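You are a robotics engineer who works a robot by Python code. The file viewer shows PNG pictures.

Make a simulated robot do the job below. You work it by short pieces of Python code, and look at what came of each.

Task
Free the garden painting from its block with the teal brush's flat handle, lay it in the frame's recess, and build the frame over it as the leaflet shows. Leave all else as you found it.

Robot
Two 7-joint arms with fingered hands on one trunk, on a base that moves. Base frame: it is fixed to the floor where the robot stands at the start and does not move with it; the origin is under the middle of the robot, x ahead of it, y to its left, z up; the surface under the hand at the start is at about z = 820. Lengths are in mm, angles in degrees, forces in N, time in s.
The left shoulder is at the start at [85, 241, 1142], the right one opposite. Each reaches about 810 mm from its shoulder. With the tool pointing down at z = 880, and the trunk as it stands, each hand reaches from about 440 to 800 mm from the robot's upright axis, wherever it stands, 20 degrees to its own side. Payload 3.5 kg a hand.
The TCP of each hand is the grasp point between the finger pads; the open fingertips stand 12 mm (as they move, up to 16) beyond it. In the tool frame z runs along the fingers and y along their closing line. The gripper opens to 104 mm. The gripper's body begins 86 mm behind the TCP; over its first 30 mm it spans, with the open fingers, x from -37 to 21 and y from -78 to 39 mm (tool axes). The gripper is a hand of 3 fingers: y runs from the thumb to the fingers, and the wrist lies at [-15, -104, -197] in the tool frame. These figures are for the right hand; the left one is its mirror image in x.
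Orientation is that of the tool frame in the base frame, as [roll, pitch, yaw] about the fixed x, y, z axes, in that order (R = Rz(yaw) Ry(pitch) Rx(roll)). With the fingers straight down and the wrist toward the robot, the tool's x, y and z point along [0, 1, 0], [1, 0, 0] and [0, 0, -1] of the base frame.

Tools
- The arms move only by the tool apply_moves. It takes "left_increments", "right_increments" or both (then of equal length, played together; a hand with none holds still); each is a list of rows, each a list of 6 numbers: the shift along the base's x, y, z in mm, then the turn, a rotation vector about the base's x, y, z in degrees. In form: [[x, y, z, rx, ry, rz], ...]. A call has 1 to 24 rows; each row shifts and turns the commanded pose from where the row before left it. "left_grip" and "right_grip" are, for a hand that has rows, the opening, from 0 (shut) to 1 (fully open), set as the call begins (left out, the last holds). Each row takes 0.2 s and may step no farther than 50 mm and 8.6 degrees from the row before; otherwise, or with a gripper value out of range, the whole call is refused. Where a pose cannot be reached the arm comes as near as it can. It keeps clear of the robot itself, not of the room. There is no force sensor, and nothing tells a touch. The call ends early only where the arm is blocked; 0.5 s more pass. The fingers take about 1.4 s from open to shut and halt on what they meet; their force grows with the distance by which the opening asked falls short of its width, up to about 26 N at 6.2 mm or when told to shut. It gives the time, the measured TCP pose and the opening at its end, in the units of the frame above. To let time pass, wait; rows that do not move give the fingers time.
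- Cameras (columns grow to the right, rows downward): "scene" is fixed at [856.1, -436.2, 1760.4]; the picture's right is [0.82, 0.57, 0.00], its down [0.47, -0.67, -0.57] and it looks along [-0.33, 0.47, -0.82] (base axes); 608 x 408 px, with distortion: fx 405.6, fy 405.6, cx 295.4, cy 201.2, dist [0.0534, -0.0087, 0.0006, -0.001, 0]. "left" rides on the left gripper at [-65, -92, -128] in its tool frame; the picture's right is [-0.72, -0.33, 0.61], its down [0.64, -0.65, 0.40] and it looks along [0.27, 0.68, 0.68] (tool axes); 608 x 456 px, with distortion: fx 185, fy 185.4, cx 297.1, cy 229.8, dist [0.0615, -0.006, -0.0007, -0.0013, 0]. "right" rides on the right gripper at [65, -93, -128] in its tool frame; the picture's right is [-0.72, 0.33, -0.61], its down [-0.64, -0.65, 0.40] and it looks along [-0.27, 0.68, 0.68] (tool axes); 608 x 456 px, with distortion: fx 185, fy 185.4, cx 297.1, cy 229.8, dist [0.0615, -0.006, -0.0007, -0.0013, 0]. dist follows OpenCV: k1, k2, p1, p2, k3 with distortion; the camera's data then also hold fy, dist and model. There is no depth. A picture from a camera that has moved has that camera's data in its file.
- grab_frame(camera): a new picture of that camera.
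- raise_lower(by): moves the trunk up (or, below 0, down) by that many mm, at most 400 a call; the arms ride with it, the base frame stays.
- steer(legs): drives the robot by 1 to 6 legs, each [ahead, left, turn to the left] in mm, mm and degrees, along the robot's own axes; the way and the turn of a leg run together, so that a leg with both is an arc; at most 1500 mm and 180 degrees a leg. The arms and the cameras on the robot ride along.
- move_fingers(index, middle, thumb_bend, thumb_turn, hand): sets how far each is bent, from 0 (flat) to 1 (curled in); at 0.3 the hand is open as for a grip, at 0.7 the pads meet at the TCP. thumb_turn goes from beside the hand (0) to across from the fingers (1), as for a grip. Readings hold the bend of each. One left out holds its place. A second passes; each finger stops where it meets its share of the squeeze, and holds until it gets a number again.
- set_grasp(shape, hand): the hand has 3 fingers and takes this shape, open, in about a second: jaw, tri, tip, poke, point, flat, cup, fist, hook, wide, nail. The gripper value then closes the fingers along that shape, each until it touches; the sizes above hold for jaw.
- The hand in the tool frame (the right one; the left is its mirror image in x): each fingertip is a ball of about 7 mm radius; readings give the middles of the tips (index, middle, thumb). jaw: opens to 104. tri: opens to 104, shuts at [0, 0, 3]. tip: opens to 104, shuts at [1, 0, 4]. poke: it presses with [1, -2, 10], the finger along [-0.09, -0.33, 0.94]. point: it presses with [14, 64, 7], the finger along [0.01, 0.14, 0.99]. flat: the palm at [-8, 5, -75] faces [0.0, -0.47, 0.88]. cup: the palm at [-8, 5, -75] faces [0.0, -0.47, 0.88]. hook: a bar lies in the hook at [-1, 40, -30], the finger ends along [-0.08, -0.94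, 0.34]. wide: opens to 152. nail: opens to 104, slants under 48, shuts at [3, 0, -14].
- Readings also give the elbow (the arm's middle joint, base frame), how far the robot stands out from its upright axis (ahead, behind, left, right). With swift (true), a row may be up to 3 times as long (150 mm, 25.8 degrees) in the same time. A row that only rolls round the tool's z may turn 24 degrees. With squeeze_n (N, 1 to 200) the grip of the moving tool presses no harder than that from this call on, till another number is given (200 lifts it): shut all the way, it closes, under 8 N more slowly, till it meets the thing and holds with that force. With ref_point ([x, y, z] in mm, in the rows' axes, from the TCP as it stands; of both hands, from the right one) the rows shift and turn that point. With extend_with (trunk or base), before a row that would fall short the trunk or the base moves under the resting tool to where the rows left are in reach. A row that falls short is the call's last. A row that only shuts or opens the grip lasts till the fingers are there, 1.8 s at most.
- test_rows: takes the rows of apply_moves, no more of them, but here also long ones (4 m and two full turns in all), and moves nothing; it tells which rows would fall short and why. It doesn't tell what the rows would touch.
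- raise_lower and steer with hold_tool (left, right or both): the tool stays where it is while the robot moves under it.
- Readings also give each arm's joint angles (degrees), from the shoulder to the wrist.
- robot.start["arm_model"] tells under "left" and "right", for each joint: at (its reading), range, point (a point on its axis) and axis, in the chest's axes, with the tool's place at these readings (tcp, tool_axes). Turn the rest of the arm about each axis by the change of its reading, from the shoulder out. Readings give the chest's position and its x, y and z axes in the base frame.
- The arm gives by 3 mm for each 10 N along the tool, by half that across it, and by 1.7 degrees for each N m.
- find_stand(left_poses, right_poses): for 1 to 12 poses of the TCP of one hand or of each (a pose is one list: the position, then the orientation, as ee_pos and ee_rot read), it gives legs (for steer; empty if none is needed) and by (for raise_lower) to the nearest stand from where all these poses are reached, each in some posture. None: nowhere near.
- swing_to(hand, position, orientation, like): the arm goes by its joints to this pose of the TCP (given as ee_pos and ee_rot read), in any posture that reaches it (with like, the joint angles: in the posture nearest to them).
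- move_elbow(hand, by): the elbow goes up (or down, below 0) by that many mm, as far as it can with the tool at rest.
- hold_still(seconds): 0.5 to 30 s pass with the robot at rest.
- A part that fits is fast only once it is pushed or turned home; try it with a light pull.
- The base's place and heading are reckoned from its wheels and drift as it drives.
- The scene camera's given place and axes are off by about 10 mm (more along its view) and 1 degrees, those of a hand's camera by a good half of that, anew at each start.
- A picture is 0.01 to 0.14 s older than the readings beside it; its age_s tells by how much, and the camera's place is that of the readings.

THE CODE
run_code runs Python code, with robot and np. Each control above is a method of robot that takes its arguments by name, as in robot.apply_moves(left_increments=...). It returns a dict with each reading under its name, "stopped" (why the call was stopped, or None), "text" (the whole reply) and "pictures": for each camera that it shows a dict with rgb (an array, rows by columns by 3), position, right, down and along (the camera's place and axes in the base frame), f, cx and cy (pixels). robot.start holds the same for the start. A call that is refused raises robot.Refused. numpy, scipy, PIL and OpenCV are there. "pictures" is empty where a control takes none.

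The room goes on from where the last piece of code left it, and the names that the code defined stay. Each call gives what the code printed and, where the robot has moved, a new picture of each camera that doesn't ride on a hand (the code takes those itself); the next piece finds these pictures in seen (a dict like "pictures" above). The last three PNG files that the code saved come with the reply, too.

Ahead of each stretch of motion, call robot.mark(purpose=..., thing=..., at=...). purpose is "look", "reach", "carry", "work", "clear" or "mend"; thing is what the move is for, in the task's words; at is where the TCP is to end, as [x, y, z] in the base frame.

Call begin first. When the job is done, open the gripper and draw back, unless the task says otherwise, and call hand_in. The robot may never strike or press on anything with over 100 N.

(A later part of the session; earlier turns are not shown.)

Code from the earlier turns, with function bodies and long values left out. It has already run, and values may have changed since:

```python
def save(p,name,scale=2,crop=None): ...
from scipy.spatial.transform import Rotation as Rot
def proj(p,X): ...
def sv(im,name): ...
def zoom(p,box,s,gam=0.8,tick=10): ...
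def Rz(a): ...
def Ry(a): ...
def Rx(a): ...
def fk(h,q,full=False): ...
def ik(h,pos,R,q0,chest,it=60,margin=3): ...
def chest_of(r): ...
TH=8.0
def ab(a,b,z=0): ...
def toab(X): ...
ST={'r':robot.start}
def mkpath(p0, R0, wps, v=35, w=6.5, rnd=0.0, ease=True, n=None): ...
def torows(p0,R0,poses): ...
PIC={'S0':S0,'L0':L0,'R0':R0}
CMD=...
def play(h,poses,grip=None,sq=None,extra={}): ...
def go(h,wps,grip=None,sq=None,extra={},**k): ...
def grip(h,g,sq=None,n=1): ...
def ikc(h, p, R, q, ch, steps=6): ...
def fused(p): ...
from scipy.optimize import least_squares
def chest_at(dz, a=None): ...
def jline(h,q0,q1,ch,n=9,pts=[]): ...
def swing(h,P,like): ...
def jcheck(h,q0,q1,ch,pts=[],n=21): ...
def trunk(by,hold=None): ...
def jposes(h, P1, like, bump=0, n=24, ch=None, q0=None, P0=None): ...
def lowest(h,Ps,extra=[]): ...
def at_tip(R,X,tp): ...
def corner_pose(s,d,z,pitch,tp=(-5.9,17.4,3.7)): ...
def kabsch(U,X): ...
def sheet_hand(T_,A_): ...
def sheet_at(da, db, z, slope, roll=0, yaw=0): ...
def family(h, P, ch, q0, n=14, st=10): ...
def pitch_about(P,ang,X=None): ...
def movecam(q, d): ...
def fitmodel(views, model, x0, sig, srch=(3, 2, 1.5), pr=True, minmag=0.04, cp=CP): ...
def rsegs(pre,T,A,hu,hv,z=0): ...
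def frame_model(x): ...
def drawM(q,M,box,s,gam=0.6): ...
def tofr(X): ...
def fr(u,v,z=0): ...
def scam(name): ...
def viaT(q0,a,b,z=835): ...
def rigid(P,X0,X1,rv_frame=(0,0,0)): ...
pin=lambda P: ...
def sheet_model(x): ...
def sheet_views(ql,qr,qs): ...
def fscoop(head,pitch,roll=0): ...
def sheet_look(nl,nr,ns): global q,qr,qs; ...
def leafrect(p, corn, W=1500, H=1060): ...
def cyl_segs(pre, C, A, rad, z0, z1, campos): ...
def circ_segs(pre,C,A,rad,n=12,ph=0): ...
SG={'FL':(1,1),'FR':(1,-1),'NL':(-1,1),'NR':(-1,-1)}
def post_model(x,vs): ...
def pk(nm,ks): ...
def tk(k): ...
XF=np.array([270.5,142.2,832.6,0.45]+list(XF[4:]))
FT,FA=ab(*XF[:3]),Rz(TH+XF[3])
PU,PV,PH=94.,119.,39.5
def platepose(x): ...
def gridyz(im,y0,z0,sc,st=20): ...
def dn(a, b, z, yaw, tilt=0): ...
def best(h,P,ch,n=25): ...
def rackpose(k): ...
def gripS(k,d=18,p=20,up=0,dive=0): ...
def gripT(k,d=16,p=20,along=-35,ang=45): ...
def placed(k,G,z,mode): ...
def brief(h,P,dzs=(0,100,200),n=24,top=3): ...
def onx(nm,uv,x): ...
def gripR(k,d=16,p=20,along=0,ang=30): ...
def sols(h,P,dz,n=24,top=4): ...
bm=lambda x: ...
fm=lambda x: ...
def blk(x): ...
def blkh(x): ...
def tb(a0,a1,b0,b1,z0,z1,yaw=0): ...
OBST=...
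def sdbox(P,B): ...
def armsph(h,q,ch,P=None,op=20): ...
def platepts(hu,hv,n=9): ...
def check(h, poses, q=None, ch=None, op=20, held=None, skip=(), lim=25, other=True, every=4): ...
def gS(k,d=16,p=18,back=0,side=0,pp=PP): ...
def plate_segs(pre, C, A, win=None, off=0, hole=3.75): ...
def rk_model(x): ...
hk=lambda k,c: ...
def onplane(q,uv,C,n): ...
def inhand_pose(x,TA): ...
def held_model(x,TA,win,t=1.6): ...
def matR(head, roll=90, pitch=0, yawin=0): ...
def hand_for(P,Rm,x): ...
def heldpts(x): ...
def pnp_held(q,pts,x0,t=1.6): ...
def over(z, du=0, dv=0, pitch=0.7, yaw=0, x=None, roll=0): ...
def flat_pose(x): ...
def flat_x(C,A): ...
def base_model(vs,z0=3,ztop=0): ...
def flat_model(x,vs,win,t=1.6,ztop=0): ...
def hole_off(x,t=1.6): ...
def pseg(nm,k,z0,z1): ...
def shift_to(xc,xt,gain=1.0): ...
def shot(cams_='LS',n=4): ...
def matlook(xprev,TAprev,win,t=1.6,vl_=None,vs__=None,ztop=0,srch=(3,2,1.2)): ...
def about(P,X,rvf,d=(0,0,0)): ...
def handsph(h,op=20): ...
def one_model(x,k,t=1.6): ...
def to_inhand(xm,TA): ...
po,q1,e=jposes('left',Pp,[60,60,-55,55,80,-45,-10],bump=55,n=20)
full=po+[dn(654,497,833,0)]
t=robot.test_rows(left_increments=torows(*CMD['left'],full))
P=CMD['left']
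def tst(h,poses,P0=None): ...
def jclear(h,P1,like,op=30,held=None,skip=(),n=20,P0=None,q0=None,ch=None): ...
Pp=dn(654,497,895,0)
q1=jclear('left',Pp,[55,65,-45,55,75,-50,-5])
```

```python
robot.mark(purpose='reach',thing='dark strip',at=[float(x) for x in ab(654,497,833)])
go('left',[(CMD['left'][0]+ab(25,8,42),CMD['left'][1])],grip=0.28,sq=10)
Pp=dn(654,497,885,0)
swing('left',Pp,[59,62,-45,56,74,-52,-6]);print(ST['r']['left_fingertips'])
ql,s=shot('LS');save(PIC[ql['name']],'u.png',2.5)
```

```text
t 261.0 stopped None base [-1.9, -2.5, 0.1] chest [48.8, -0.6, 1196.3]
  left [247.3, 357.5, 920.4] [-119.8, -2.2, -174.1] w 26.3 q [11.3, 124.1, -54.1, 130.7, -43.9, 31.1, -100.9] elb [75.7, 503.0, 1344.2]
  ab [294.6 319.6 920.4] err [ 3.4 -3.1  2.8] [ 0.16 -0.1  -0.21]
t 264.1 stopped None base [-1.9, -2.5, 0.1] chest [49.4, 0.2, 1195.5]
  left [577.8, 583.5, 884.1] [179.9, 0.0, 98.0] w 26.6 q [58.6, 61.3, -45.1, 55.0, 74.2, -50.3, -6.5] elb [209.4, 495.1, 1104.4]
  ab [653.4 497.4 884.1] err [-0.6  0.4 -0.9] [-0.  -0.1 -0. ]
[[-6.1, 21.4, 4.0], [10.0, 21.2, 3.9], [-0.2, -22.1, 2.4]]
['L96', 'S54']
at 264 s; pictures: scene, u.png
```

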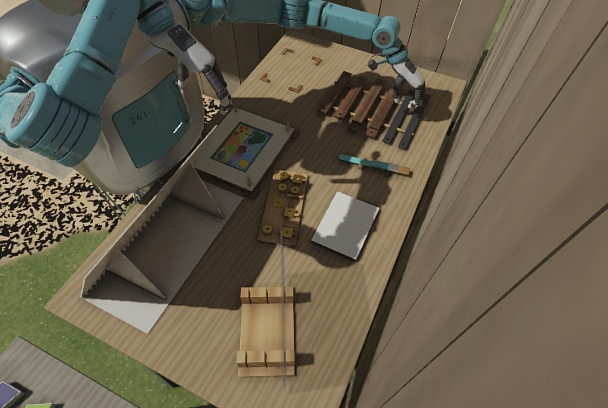

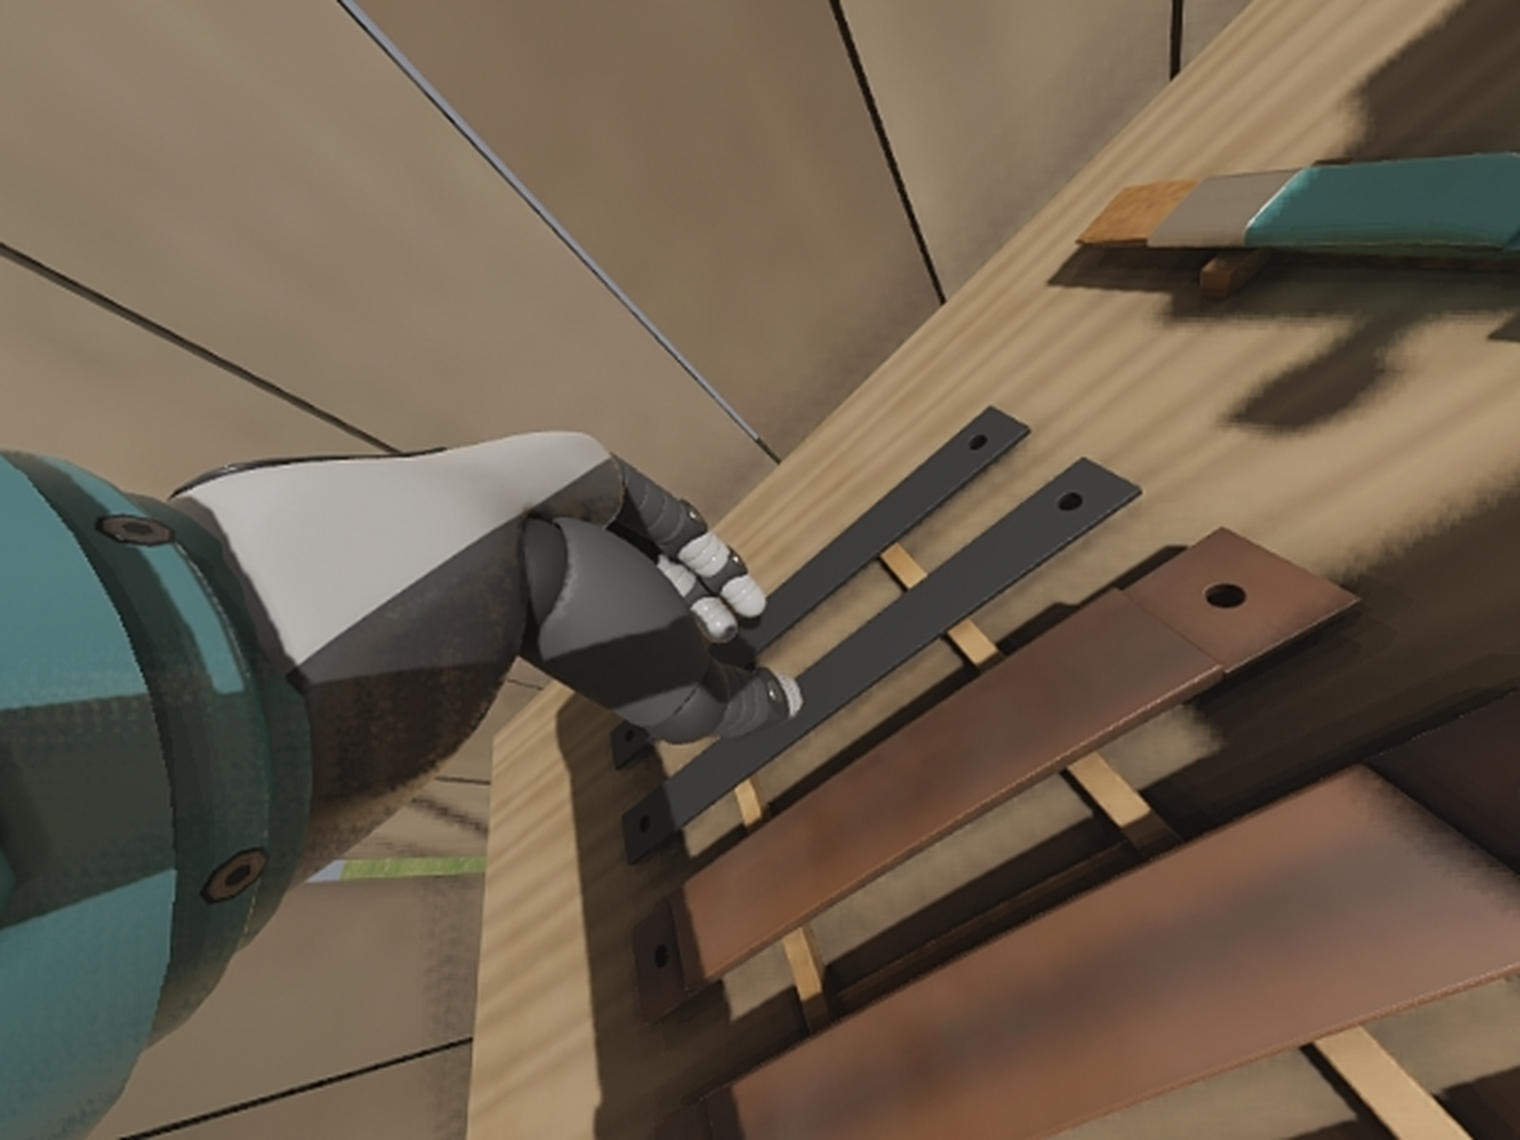

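```python
def bar_segs(pre,C,A,hl,hw,t,hs,lap=0,hole=3.75):
    # A columns: across (y of the tool at the pick), along, up ; C centre of the top face ; lap>0: the ends' tops lie lap lower
    c=lambda w,l,z:C+A@np.array([w,l,z]);M={};le=hl-32 if lap>0 else hl
    for nm,w in (('n',-hw),('f',hw)):
        M[pre+nm]=(c(w,-le,0),c(w,le,0));M[pre+'B'+nm]=(c(w,-hl,-t),c(w,hl,-t))
    for nm,sg in (('r',-1),('l',1)):
        M[pre+nm]=(c(-hw,sg*hl,-lap),c(hw,sg*hl,-lap));M[pre+'B'+nm]=(c(-hw,sg*hl,-t),c(hw,sg*hl,-t));M[pre+'s'+nm]=(c(-hw,sg*le,0),c(hw,sg*le,0))
        for k,w in (('n',-hw),('f',hw)): M[pre+'e'+nm+k]=(c(w,sg*(hl-32),-lap),c(w,sg*hl,-lap))
        M.update(circ_segs(pre+'h'+nm,c(0,sg*hs,-lap),A,hole,8))
    return M
hb=lambda pre,e:[pre+'h'+e+str(i) for i in range(8)]
def lying(x): return ab(x[0],x[1],x[2]),Rz(TH+x[3])
def parts_model(x):
    return {**bar_segs('s1',*lying(x[0:4]),135,x[12],x[13],119),**bar_segs('s2',*lying(x[4:8]),135,x[12],x[13],119),**bar_segs('l2',*lying(x[8:12]),135,x[14],x[15],119,x[16])}
x0=[652.6,496.8,831.6,0,702.4,496.8,831.6,0,600,496.8,841,0,12,4,16,13,6.5]
q3=fused(PIC['L3']);q2=fused(PIC['L2'])
V1=[('s1n',0.02,0.98),('s1f',0.02,0.4),('s1r',0.1,0.9),('s2n',0.02,0.45),('s2f',0.02,0.4),('s2r',0.1,0.9),('l2n',0.02,0.98),('l2f',0.02,0.98),('l2r',0.1,0.9),('l2sr',0.1,0.9),('l2erf',0.1,0.9)]+hb('s1','r')+hb('s2','r')+hb('l2','r')+hb('s1','l')+hb('l2','l')+[('s1Bn',0.02,0.2),('s1Bn',0.35,0.6),('l2Bn',0.35,0.7)]
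V2=[('s1r',0.1,0.9),('s2r',0.1,0.9),('s1f',0.01,0.08),('s2f',0.01,0.08),('s1n',0.01,0.08)]+hb('s1','r')+hb('s2','r')
V3=V2+hb('l2','r')+[('l2r',0.1,0.9)]
xpt,cs=fitmodel([(ql,V1,4,0.4),(q3,V2,3,0.4),(q2,V3,3,0.4)],parts_model,x0,[2,2,2,1]*3+[0.5,1,0.5,1.5,1.5],srch=(2.5,1.5,1.0),minmag=0.03)
M=parts_model(xpt)
sv(np.hstack([drawM(cs[0],M,(370,155,550,290),5,0.55),drawM(cs[0],M,(235,290,315,425),5,0.55)]),'v.png')
```

```text
x [651.66, 496.85, 830.63, 0.42, 702.89, 497.01, 830.46, 0.08, 599.45, 496.73, 839.96, 0.27, 12.52, 1.56, 15.71, 13.73, 6.5]
sd [0.53, 0.47, 0.64, 0.14, 0.83, 0.49, 0.82, 0.32, 0.51, 0.47, 0.73, 0.12, 0.1, 0.44, 0.07, 0.76, 0.5]
    left [0.36, -0.4, 0.38, -0.04, -0.05, -0.03] [0.35, -0.14, 0.14, -0.26, 0.16, 0.1, 0.0, 0.02, 0.12, -0.07, 0.05, 0.01, -0.21, 0.05, 0.22, 0.21, -0.0, -0.55, -0.42, 0.3, 0.16, -0.37, -0.04, 0.0, -0.16, -0.33, -0.08, 0.11, -0.26, -0.37, -0.47, -0.64, -0.66, -0.43, 0.01, -0.69, -0.33, 0.28, 0.93, 0.69, 0.29, -0.21, -0.88, -0.29, -0.2, -0.08, 0.27, 0.02, -0.03, -0.11, -0.23, -0.07, -0.26, 0.04]
    left [-0.19, 0.02, 0.02, 0.0, 0.01, 0.02] [0.0, -0.04, 0.33, 0.19, -0.07, -0.05, 0.76, -0.28, -0.06, 0.29, 0.21, -0.3, -0.32, -0.37, 0.1, -0.11, 0.28, 0.02, 0.14, -0.31, -0.51]
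    left [-0.05, 0.38, -0.02, 0.05, 0.01, 0.01] [-0.09, -0.03, -0.19, -0.05, 0.52, 0.12, 0.58, 0.34, 0.05, 0.11, 0.27, -0.13, -0.28, -0.11, 0.77, -0.29, -0.01, -0.16, 0.11, 0.44, 0.62, -0.36, -0.45, -0.47, -0.3, -0.03, 0.13, 0.14, -0.18, -0.57]
at 264 s; pictures: v.png
```

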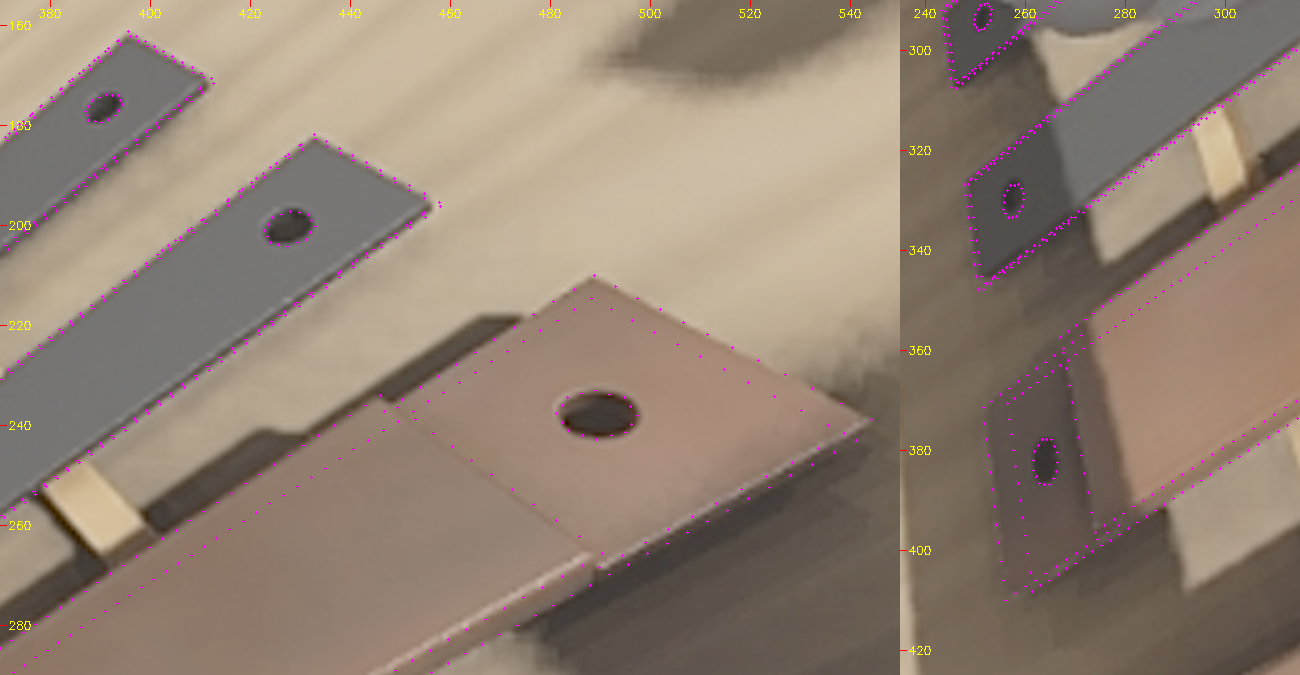

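```python
go('left',[dn(652.4,496,850,0.3),dn(652.4,496,833.2,0.3)],v=14,grip=0.29)
ql,=shot('L',3);print(np.round(toab(ql['TA'][0]),1),ST['r']['left_fingertips'])
sv(zoom(ql,(230,190,400,330),7,0.55),'w.png')
```

```text
t 265.8 stopped None base [-1.9, -2.5, 0.1] chest [49.1, -0.1, 1195.5]
  left [577.3, 582.2, 832.9] [179.9, 0.1, 98.5] w 28.6 q [54.8, 56.9, -44.5, 48.5, 75.1, -44.3, -10.4] elb [215.8, 484.3, 1083.6]
  ab [652.7 496.2 832.9] err [ 0.3  0.2 -0.3] [-0.1 -0.1  0.2]
['L97']
[652.8 496.2 833.6] [[-5.7, 21.6, 4.1], [11.3, 21.7, 3.8], [0.1, -22.5, 2.8]]
at 266 s; pictures: scene, w.png
```

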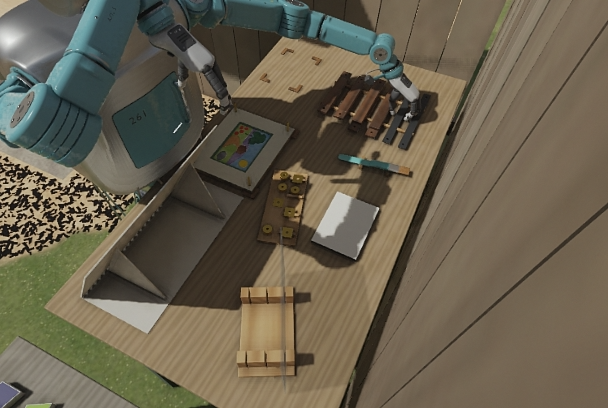

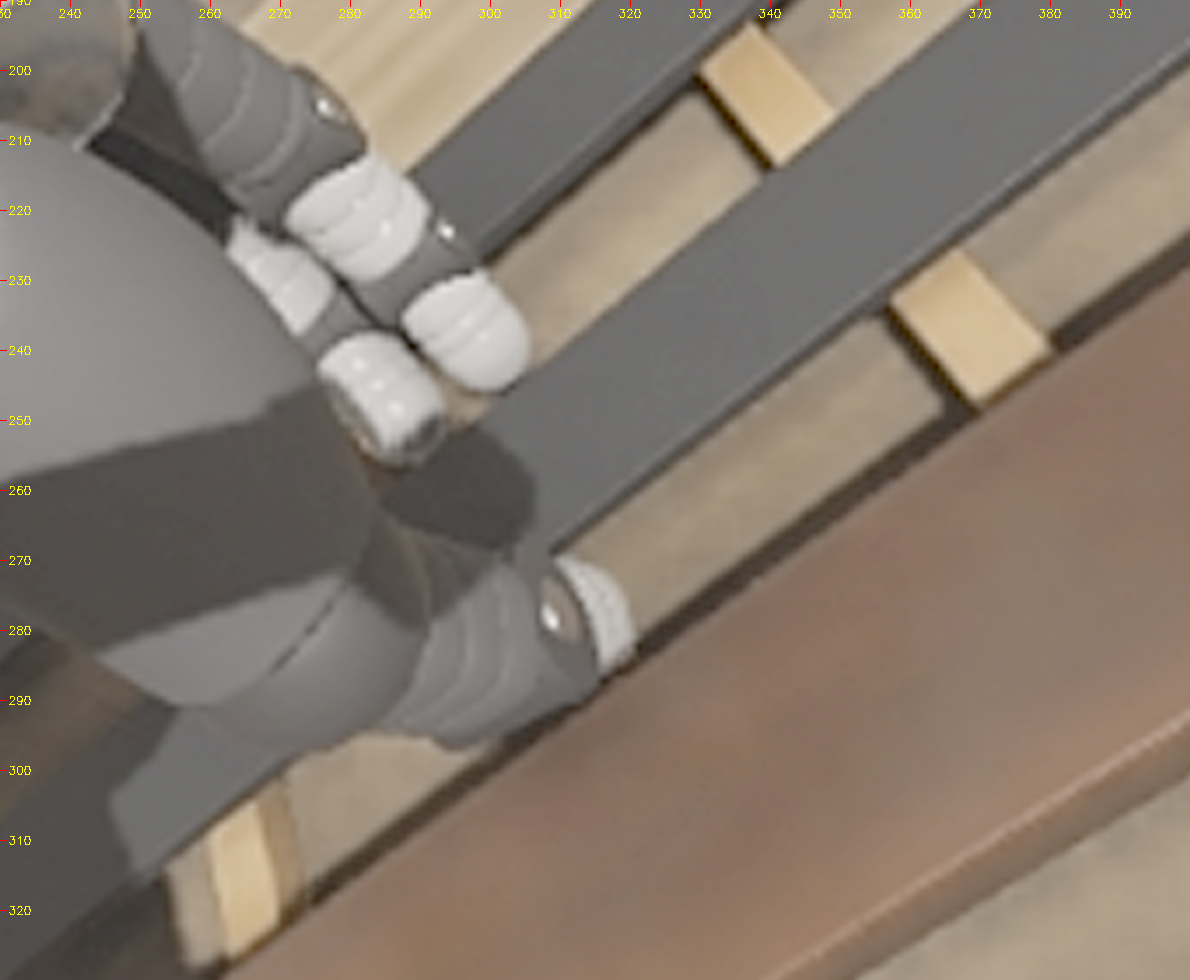

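```python
grip('left',0.0,10)
robot.mark(purpose='carry',thing='dark strip',at=[float(x) for x in fr(-PU,0,15)])
P=CMD['left'];go('left',[(P[0]+np.array([0,0,22.]),P[1]),(P[0]+ab(-12,0,50),P[1])],v=14,rnd=0.4);print(ST['r']['left_fingertips'])
A0B=np.array([[0,1,0],[1,0,0],[0,0,-1.]]).T
def bar_inhand(x,TA):
    T,Ah=TA;return T+Ah@np.array(x[:3]),Ah@Rot.from_rotvec(np.radians(x[3:6])).as_matrix()@A0B
STRIP=dict(hl=135,hw=12,t=3,hs=119);LONG=dict(hl=135,hw=16,t=13,hs=119,lap=6.5);SHORT=dict(hl=110,hw=16,t=13,hs=94)
VS=[('Bn',0.02,0.44),('Bn',0.62,0.98),('f',0.02,0.42),('f',0.9,0.98),('r',0.1,0.9),('l',0.1,0.9)]+hb('','r')*2+hb('','l')*2
def bar_hand_fit(ql,D,keys,x0,srch=(4,2.5,1.2)):
    x,cs=fitmodel([(ql,keys,4,0.3)],lambda x:bar_segs('',*bar_inhand(x,ql['TA']),**D),x0,[3,1,1.5,2,3,2],srch=srch,minmag=0.03,cp={'left':(0.01,0.005)})
    sv(drawM(cs[0],bar_segs('',*bar_inhand(x,ql['TA']),**D),(200,130,490,360),4.6,0.55),ql['name']+'.png');return x
ql,=shot('L',3);XB=bar_hand_fit(ql,STRIP,VS,[0.5,-1,2.5,0,0,0])
```

```text
t 266.7 stopped None base [-1.9, -2.5, 0.1] chest [49.4, 0.1, 1195.4]
  left [576.8, 582.3, 831.4] [180.0, 0.1, 98.4] w 20.2 q [54.8, 56.9, -44.5, 48.4, 75.1, -44.4, -10.5] elb [214.1, 483.0, 1081.1]
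  ab [652.2 496.4 831.4] err [-0.2  0.4 -1.8] [-0.1 -0.   0.1]
  tips [[-6.5, 17.0, 3.5], [10.6, 17.2, 4.2], [-0.1, -17.9, 3.6]] bend [0.63, 0.62, 0.62, 1.0]
t 268.4 stopped None base [-1.9, -2.5, 0.1] chest [49.5, 0.1, 1195.5]
  left [564.3, 579.1, 883.2] [179.9, 0.1, 98.4] w 20.6 q [54.3, 64.3, -43.6, 61.0, 73.4, -49.5, -2.2] elb [193.0, 501.0, 1103.5]
  ab [639.4 494.9 883.2] err [-1.  -1.1  0. ] [-0.1 -0.1  0.1]
[[-5.9, 16.7, 3.1], [10.6, 17.2, 4.2], [-0.1, -17.9, 3.6]]
['L98']
x [0.5, -0.16, 1.52, -0.42, -1.74, -0.56]
sd [0.55, 0.3, 0.36, 0.9, 0.35, 0.26]
    left [-0.0, -0.0, -0.0, -0.0, 0.0, 0.0] [0.02, 0.09, -0.02, 0.18, 0.15, -0.49, -0.09, 0.22, -0.24, 0.1, 0.23, 0.54, -0.21, 0.02, -0.09, 0.22, -0.24, 0.1, 0.23, 0.54, -0.21, 0.02, -0.15, -0.12, 0.01, 0.42, 0.51, 0.03, 0.21, -0.28, -0.15, -0.12, 0.01, 0.42, 0.51, 0.03, 0.21, -0.28]
at 268 s; pictures: scene, L98.png
```

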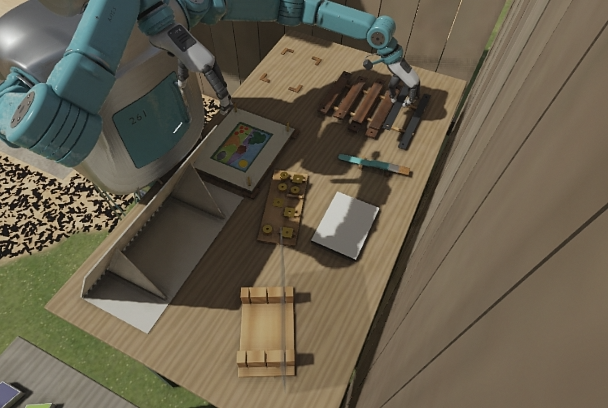

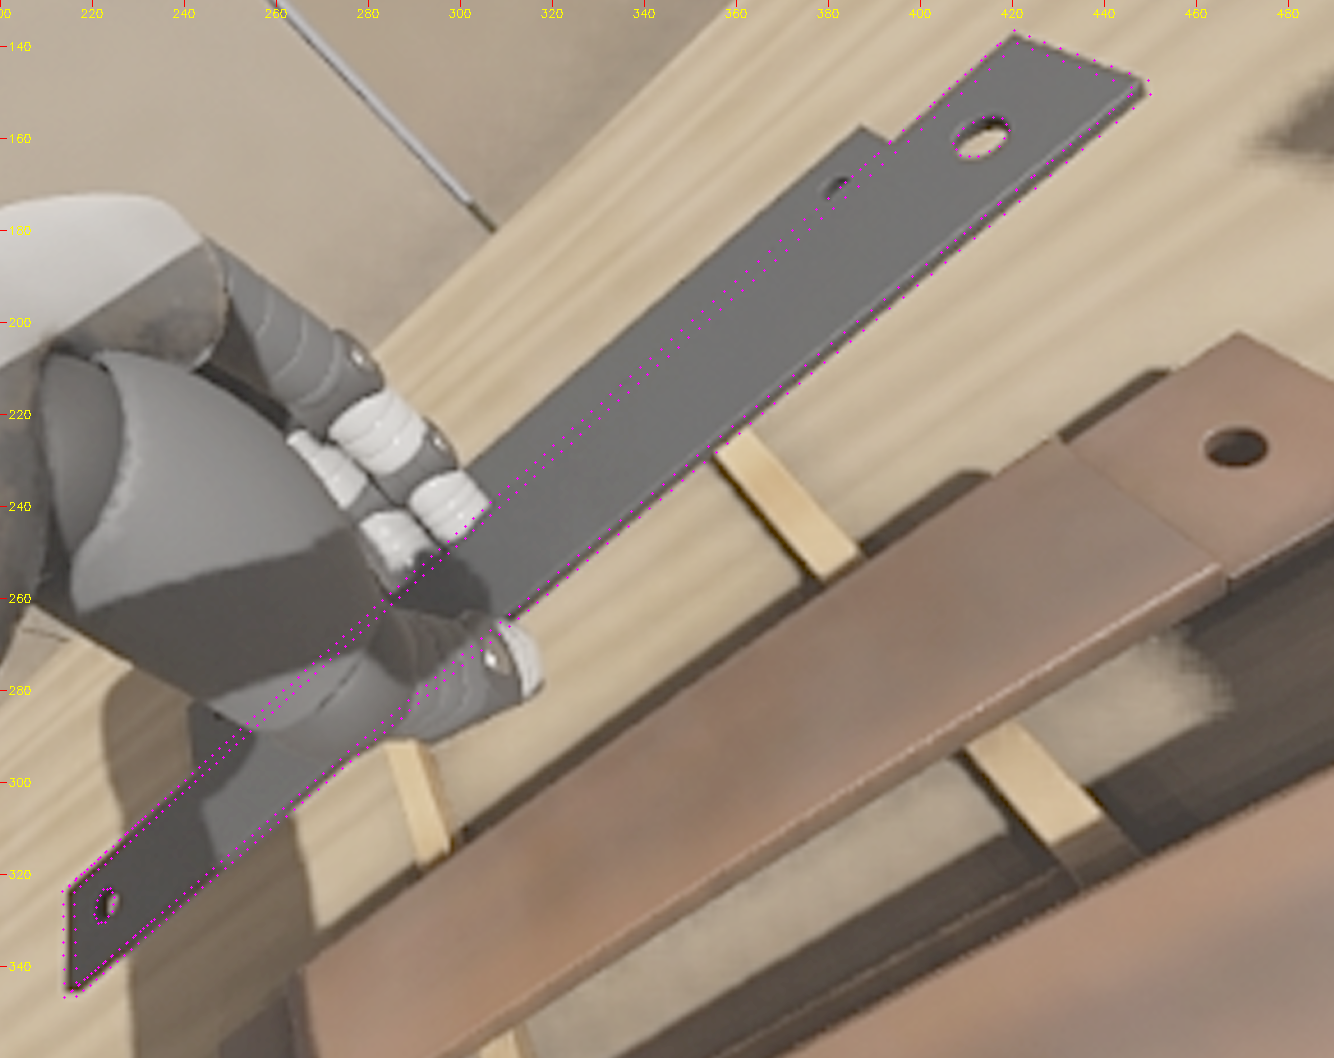

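```python
def barpts(x,D):
    C,A=bar_inhand(x,(np.zeros(3),np.eye(3)));return np.array([C+A@np.array([w,l,-D['t']]) for w in (-D['hw'],D['hw']) for l in np.linspace(-D['hl'],D['hl'],9)])
def bar_hand(C,A,x):
    Ah=A@(Rot.from_rotvec(np.radians(x[3:6])).as_matrix()@A0B).T;return C-Ah@np.array(x[:3]),Ah
def bar_at(u,v,z,yaw,x,tilt=0): return bar_hand(fr(u,v,z-XF[2]),FA@Rz(yaw)@Rx(tilt),x)
OBST['frame']=tb(160,381,7,277,819,838)
for k in SG: c=toab(fr(SG[k][0]*PU,SG[k][1]*PV));OBST['post'+k]=tb(c[0]-3,c[0]+3,c[1]-3,c[1]+3,830,874)
for sg in (1,-1):
    P1=dn(470,380,925,sg*50);po=mkpath(*CMD['left'],[P1],v=40,w=7.5);print('dir',sg)
    q=check('left',po,op=20,held=barpts(XB,STRIP),every=9,other=False)
    q,e=ikc('left',*P1,q,chest_at(200),3)
    po=mkpath(*P1,[dn(330,230,925,sg*115),dn(215,160,910,sg*178),bar_at(-PU,0,888,sg*179.9,XB)],v=40,w=7.5,rnd=1.5)
    check('left',po,q=q,ch=chest_at(200),op=20,held=barpts(XB,STRIP),every=4,other=False)
```

```text
dir 1
   0 [630 489 886] [ 56  69 -51  68  72 -47   8] 0.0
   8 [470 380 925] [ 81  83 -87 128  44 -90 107] 0.001
  clearances {}
   0 [463 372 925] [ 52  65 -86 104  29 -79 117] 0.0
   4 [402 307 925] [  62   53  -98  108   45 -100  154] 0.0
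   7 [354 256 925] [  47   46  -79  107   52 -114  172] 0.05
   8 [339 241 925] [  42   45  -71  106   53 -114  172] 0.156
   9 [324 228 924] [  35   45  -63  105   53 -114  172] 0.254
   10 [310 218 922] [  26   44  -52  106   51 -114  172] 0.343
   11 [297 210 921] [  14   41  -39  109   45 -114  172] 0.421
   12 [283 202 919] [  -2   32  -24  116   31 -114  172] 0.484
   13 [270 193 917] [ -11  -22    1  115  -48 -114  134] 0.315
   14 [257 185 915] [ -14  -22    0  117  -44 -114  143] 0.357
   15 [243 177 914] [ -18  -22   -1  119  -38 -114  153] 0.386
   16 [229 169 911] [ -21  -22   -2  121  -33 -114  163] 0.399
   17 [210 159 905] [ -24  -22   -3  123  -28 -114  171] 0.385
   18 [191 149 897] [ -27  -22   -2  124  -23 -114  172] 0.356
   19 [176 142 890] [ -29  -22   -2  124  -21 -114  172] 0.326
  clearances {'postNR': (16.7, 18, 'held'), 'leaflet': (21.2, 19, 'held'), 'postNL': (17.7, 19, 'held')}
dir -1
   0 [630 489 886] [ 56  68 -49  65  79 -47  -3] 0.0
   8 [470 380 925] [ 32  97 -43 105 120 -41 -48] 0.0
  clearances {}
   0 [463 372 925] [ 16  67 -34  81 103 -46 -59] 0.0
   4 [402 307 925] [ 16  67 -37  91 103 -56 -75] 0.0
   8 [339 241 925] [ 36  67 -65 101 105 -60 -87] 0.0
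   12 [283 202 919] [ 50  60 -85 107 101 -67 -97] 0.0
   16 [229 169 911] [  56   50  -97  113   93  -74 -103] 0.0
   19 [176 142 890] [  53   43 -101  117   85  -73 -101] 0.0
  clearances {'leaflet': (20.9, 19, 'held'), 'postNL': (17.7, 19, 'held'), 'postNR': (16.9, 18, 'held')}
at 268 s; pictures: none, as the robot has not moved
```

```python
P1=dn(470,380,925,-50)
go('left',[P1],v=40,w=7.5)
trunk(150,'left')
wps=[dn(330,230,925,-115),dn(215,160,912,-176),bar_at(-PU,0,887,-179.9,XB)]
po=mkpath(*CMD['left'],wps,v=40,w=7.5,rnd=1.5);print(len(po),tst('left',po))
check('left',po,op=20,held=barpts(XB,STRIP),every=6)
```

```text
t 270.6 stopped None base [-1.9, -2.5, 0.1] chest [49.5, 0.1, 1195.5]
  left [412.6, 440.9, 923.0] [179.8, 0.1, 48.2] w 20.6 q [32.0, 96.5, -43.4, 104.5, 119.8, -41.0, -48.2] elb [80.3, 542.6, 1215.2]
  ab [469.9 379.2 923. ] err [-0.1 -0.8 -2. ] [-0.22 -0.05  0.2 ]
t 273.4 stopped None base [-1.9, -2.5, 0.1] chest [15.6, 0.8, 1343.3]
  left [411.6, 441.1, 921.8] [180.0, 0.3, 48.3] w 20.6 q [27.9, 73.3, -52.4, 82.4, 112.6, -37.0, -59.2] elb [98.7, 523.2, 1252.5]
  right [346.1, -1.7, 1358.8] [-179.8, 0.0, 90.0] w 103.6 q [114.0, 10.9, -65.7, 112.1, 83.2, -115.1, 96.4] elb [314.7, -274.1, 1463.8]
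  ab [ 342.5  -49.9 1358.8] err [-0.9  1.6  0.7] [-0.07  0.21  0.  ]
20 every row is in reach
   0 [463 372 925] [ 24  73 -46  84 110 -40 -60] 0.0
   6 [371 274 925] [ 24  69 -48  99 105 -57 -81] 0.0
   12 [284 202 920] [ 51  62 -85 110 100 -66 -95] 0.0
   18 [190 148 897] [  55   45 -100  118   86  -74 -100] 0.0
   19 [176 142 889] [  53   43 -102  119   83  -73  -99] 0.0
  clearances {'leaflet': (20.6, 19, 'held'), 'postNL': (17.1, 19, 'held'), 'postNR': (17.0, 18, 'held')}
at 273 s; pictures: scene
```

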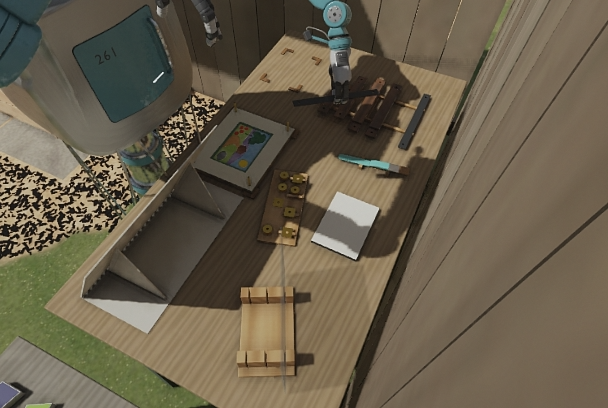

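```python
play('left',po);print(ST['r']['left_fingertips'])
ql,s=shot('LS');sv(zoom(ql,(170,90,500,400),4,0.55),'x.png')
```

```text
t 277.9 stopped None base [-1.9, -2.5, 0.1] chest [15.5, -0.0, 1344.8]
  left [155.9, 165.6, 886.1] [-179.7, -1.9, -82.0] w 20.0 q [33.9, 43.4, -78.7, 117.7, 75.6, -87.6, -102.4] elb [165.8, 427.2, 1142.8]
  ab [177.4 142.3 886.1] err [ 1.1  0.3 -2.4] [-0.17  0.13  0.01]
[[-5.9, 16.7, 3.1], [12.0, 16.1, 4.4], [-0.1, -17.9, 3.6]]
['L99', 'S55']
at 278 s; pictures: scene, x.png
```

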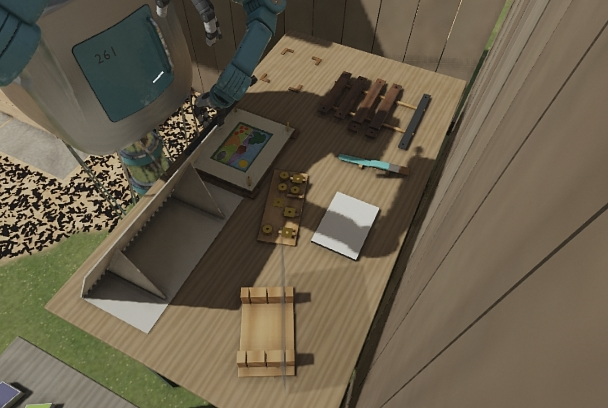

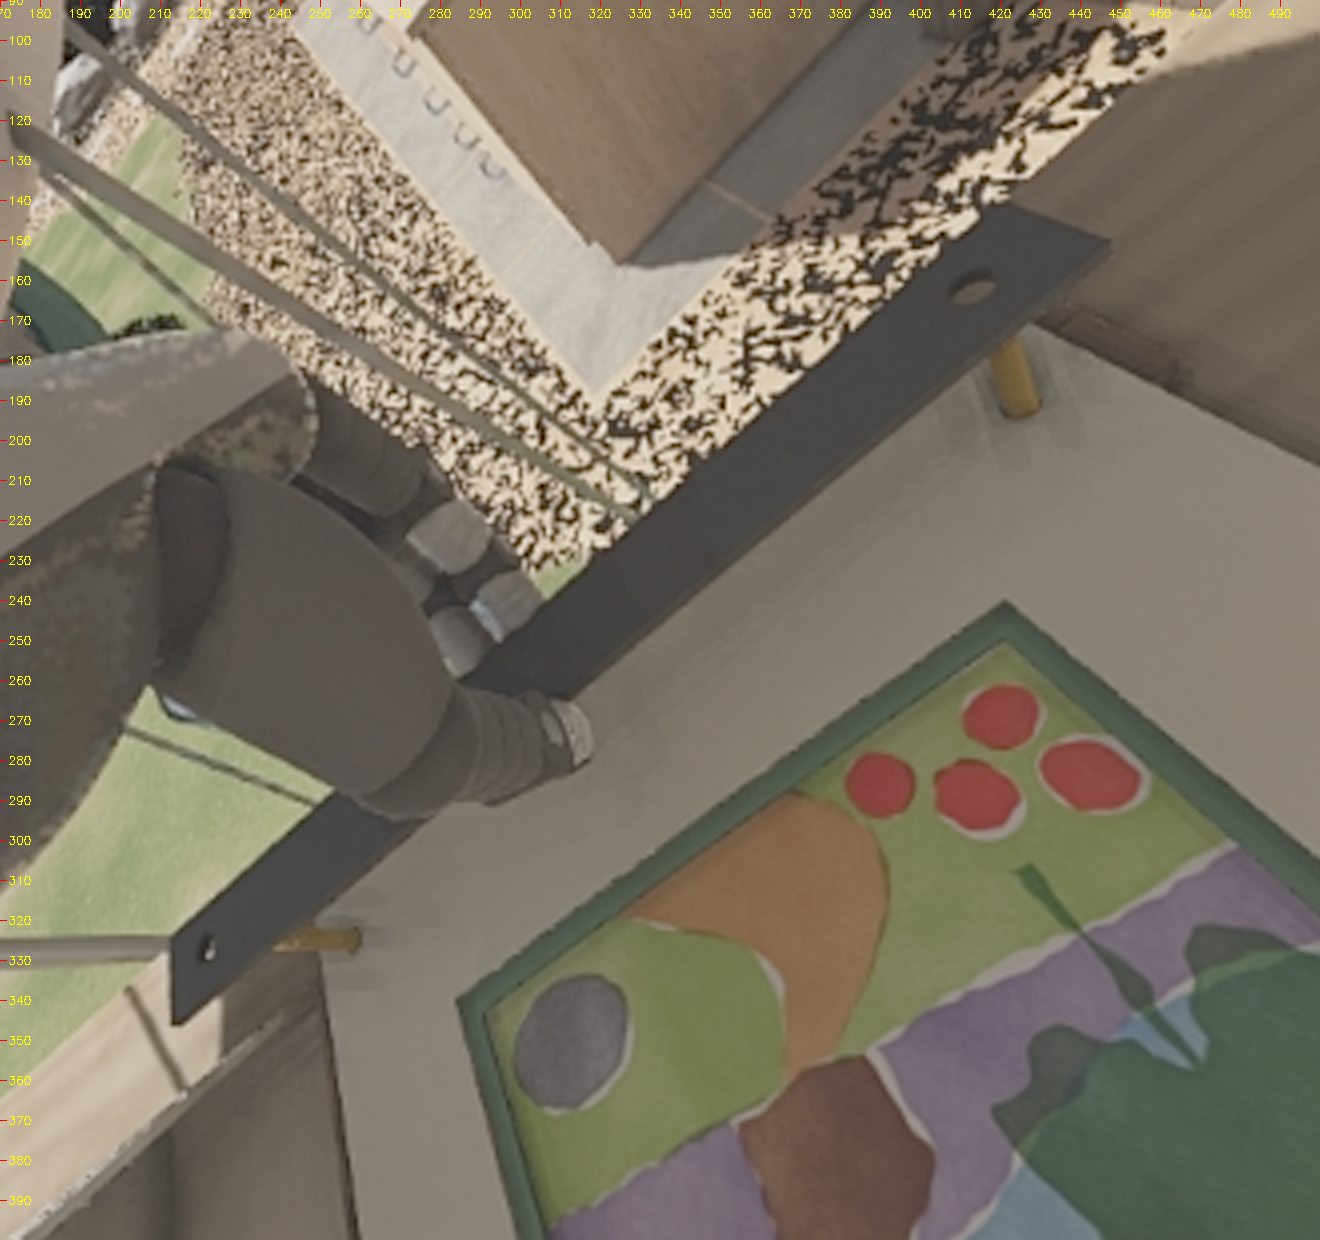

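```python
PH=41.2;ZC=836.85-XF[2]
def ref_model(vs):
    M={**rsegs('o',FT,FA,110,135,ZC),**rsegs('w',FT,FA,60,85,ZC),**rsegs('g',FT,FA,55,80,ZC-1.6)}
    for k,(su,sv_) in SG.items():
        for nm,c in vs.items(): M.update(cyl_segs(nm+k,fr(su*PU,sv_*PV),FA,3.0,0,PH,np.array(c['position'])))
        M.update(circ_segs('t'+k,fr(su*PU,sv_*PV,PH),FA,2.3,8))
    return M
def bar_fpose(x): return fr(x[0],x[1],x[2]-XF[2]),FA@Rz(x[3])@Rx(x[4])@Ry(x[5])
def bar_fx(C,A,yaw0):
    return least_squares(lambda x:np.r_[bar_fpose(x)[0]-C,100*(bar_fpose(x)[1]-A).ravel()],[0,0,880,yaw0,0,0]).x
def bar_off(x,D):
    C,A=bar_fpose(x);o={}
    for e,sg in (('r',-1),('l',1)):
        X=tofr(C+A@np.array([0,sg*D['hs'],-D.get('tb',D['t'])]));k=('F' if X[0]>0 else 'N')+('L' if X[1]>0 else 'R');o[k]=np.round([X[0]-SG[k][0]*PU,X[1]-SG[k][1]*PV,X[2]-PH],1).tolist()
    print('holes - posts (u,v,gap)',o);return o
def barfit(ql,D,keys,refkeys,XB,yaw0,srch=(3,2,1.2),sig=(1.5,0.6,1.0,1.5,1.5,0.7),show=True):
    # the camera is first tied to the frame, then the bar is fitted in the hand
    vs={'L':ql};_,cs=fitmodel([(ql,refkeys,4,0.3)],lambda x:ref_model(vs),[0],[1],srch=srch,minmag=0.03,cp={'left':(1.0,0.15)});c=cs[0]
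    DD={k:v for k,v in D.items() if k!='tb'}
    xb,_=fitmodel([(c,keys,4,0.3)],lambda x:bar_segs('',*bar_inhand(x,c['TA']),**DD),XB,sig,srch=srch,minmag=0.03,cp={'left':(0.01,0.005)})
    xf=bar_fx(*bar_inhand(xb,c['TA']),yaw0);print('pose',np.round(xf,2).tolist());bar_off(xf,D)
    if show:
        M={**bar_segs('',*bar_fpose(xf),**DD),**{k:v for k,v in ref_model(vs).items()}};ims=[]
        for sg in (-1,1):
            C,A=bar_fpose(xf);u=proj(c,[C+A@np.array([0,sg*D['hs'],-15])])[0];x0_,y0_=int(u[0])-35,int(u[1])-32
            ims.append(np.vstack([drawM(c,M,(x0_,y0_,x0_+70,y0_+60),10,0.5),zoom(c,(x0_,y0_,x0_+70,y0_+60),10,0.5)]))
        sv(np.hstack(ims),ql['name']+'.png')
    return xb,xf
RN=[('wN',0.03,0.97),('wL',0.05,0.7),('wR',0.05,0.6),('oL',0.05,0.3),('oR',0.05,0.4)]+pseg('L','NL',7,22)+pseg('L','NR',7,22)
VSn=[('Bn',0.02,0.44),('Bn',0.7,0.98),('f',0.75,0.98),('r',0.1,0.9),('l',0.1,0.9)]+hb('','r')*2+hb('','l')
XB,xf=barfit(ql,STRIP,VSn,RN,XB,180)
```

```text
x [0.0]
sd [1.0]
    left [0.66, -0.35, 0.12, -0.12, -0.01, 0.12] [0.04, 1.25, -0.14, 0.02, 0.73, -1.03, 0.39, -0.01, 0.04]
x [1.06, -0.37, 1.51, -1.51, -0.99, -0.65]
sd [0.52, 0.29, 0.4, 0.89, 0.35, 0.25]
    left [-0.0, 0.0, -0.0, 0.0, 0.0, -0.0] [0.08, 0.17, 0.01, 0.52, -0.05, -0.44, -0.01, -0.06, 0.03, -0.27, 0.45, -0.42, -0.29, -0.44, -0.01, -0.06, 0.03, -0.27, 0.45, -0.42, -0.29, -0.18, -0.04, -0.07, 0.38, 0.87, 0.05, 0.39, -0.42]
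pose [-91.34, -1.65, 885.36, 180.27, 1.02, -1.2]
holes - posts (u,v,gap) {'NL': [2.0, -1.7, 6.4], 'NR': [3.2, -1.7, 10.7]}
at 278 s; pictures: L99.png
```

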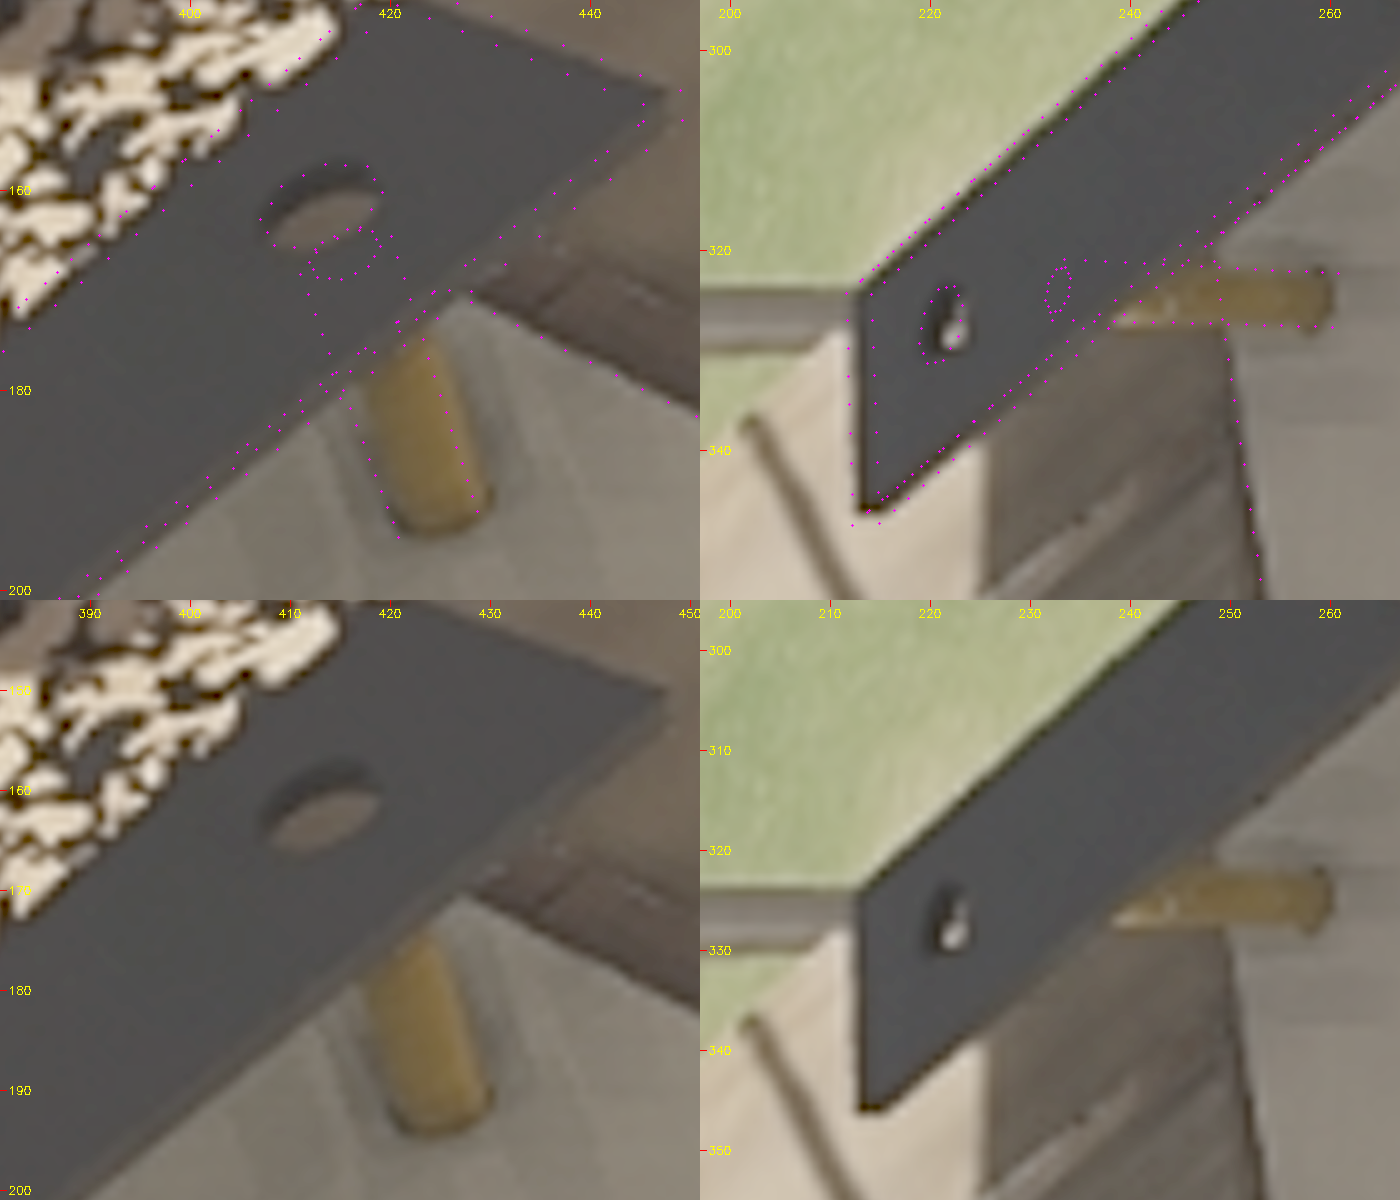

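```python
q95=fused(PIC['L95']);q99=fused(PIC['L99']);vs2={'A':q95,'B':q99}
def ref_free(x,vs):
    T,A=fr(x[0],x[1],x[2]),FA@Rz(x[3]);M={**rsegs('o',T,A,x[4],x[5]),**rsegs('w',T,A,x[6],x[7]),**rsegs('g',T,A,x[8],x[9],-1.6)}
    for k,(su,sv_) in SG.items():
        for nm,c in vs.items(): M.update(cyl_segs(nm+k,fr(su*PU,sv_*PV),FA,x[10],0,PH,np.array(c['position'])))
    return M
ka=[('wN',0.03,0.97),('wL',0.03,0.97),('wR',0.03,0.97),('wF',0.03,0.97),('oL',0.02,0.2),('oL',0.55,0.98),('oF',0.25,0.98),('oN',0.1,0.9),('oR',0.1,0.9),('gL',0.05,0.95),('gN',0.05,0.95),('gR',0.05,0.95),('gF',0.05,0.95)]+pseg('A','FL',8,38)+pseg('A','NL',8,32)+pseg('A','FR',8,36)+pseg('A','NR',8,30)
kb=[('wN',0.03,0.97),('wL',0.05,0.9),('wR',0.05,0.7),('oL',0.05,0.9),('oR',0.05,0.5),('gL',0.05,0.95),('gN',0.05,0.95),('gR',0.05,0.7)]+pseg('B','NL',7,20)+pseg('B','NR',7,20)
xr,cs=fitmodel([(q95,ka,4,0.3),(q99,kb,4,0.3)],lambda x:ref_free(x,vs2),[0,0,ZC,0,110,135,60,85,55,80,3],[0.5,0.5,1,0.15,0.5,0.5,1,1,1,1,0.2],srch=(2.5,1.5,1.0),minmag=0.03,cp={'left':(0.8,0.15)})
M=ref_free(xr,vs2)
sv(np.hstack([drawM(cs[1],{k:v for k,v in M.items() if k[0]!='A'},(395,160,465,270),9,0.5),drawM(cs[1],{k:v for k,v in M.items() if k[0]!='A'},(235,300,305,410),9,0.5)]),'y.png')
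```

```text
x [0.3, -0.04, 3.92, 0.01, 109.83, 134.87, 61.0, 86.05, 54.1, 79.8, 3.04]
sd [0.15, 0.31, 0.54, 0.06, 0.18, 0.25, 0.12, 0.18, 0.15, 0.17, 0.09]
    left [-0.67, -0.17, -0.09, 0.02, -0.01, 0.03] [0.06, -0.11, -0.06, 0.05, 0.24, -0.04, 0.04, 0.07, 0.01, 0.27, -0.43, 0.1, -0.5, -0.0, 0.05, 0.18, -0.07, 0.01, -0.14, 0.0, -0.01]
    left [0.23, -0.81, 0.3, -0.13, -0.01, 0.1] [0.04, 0.04, -0.04, -0.0, 0.05, -0.05, -0.06, 0.02, -0.41, 0.31, -0.2, -0.27]
at 278 s; pictures: y.png
```

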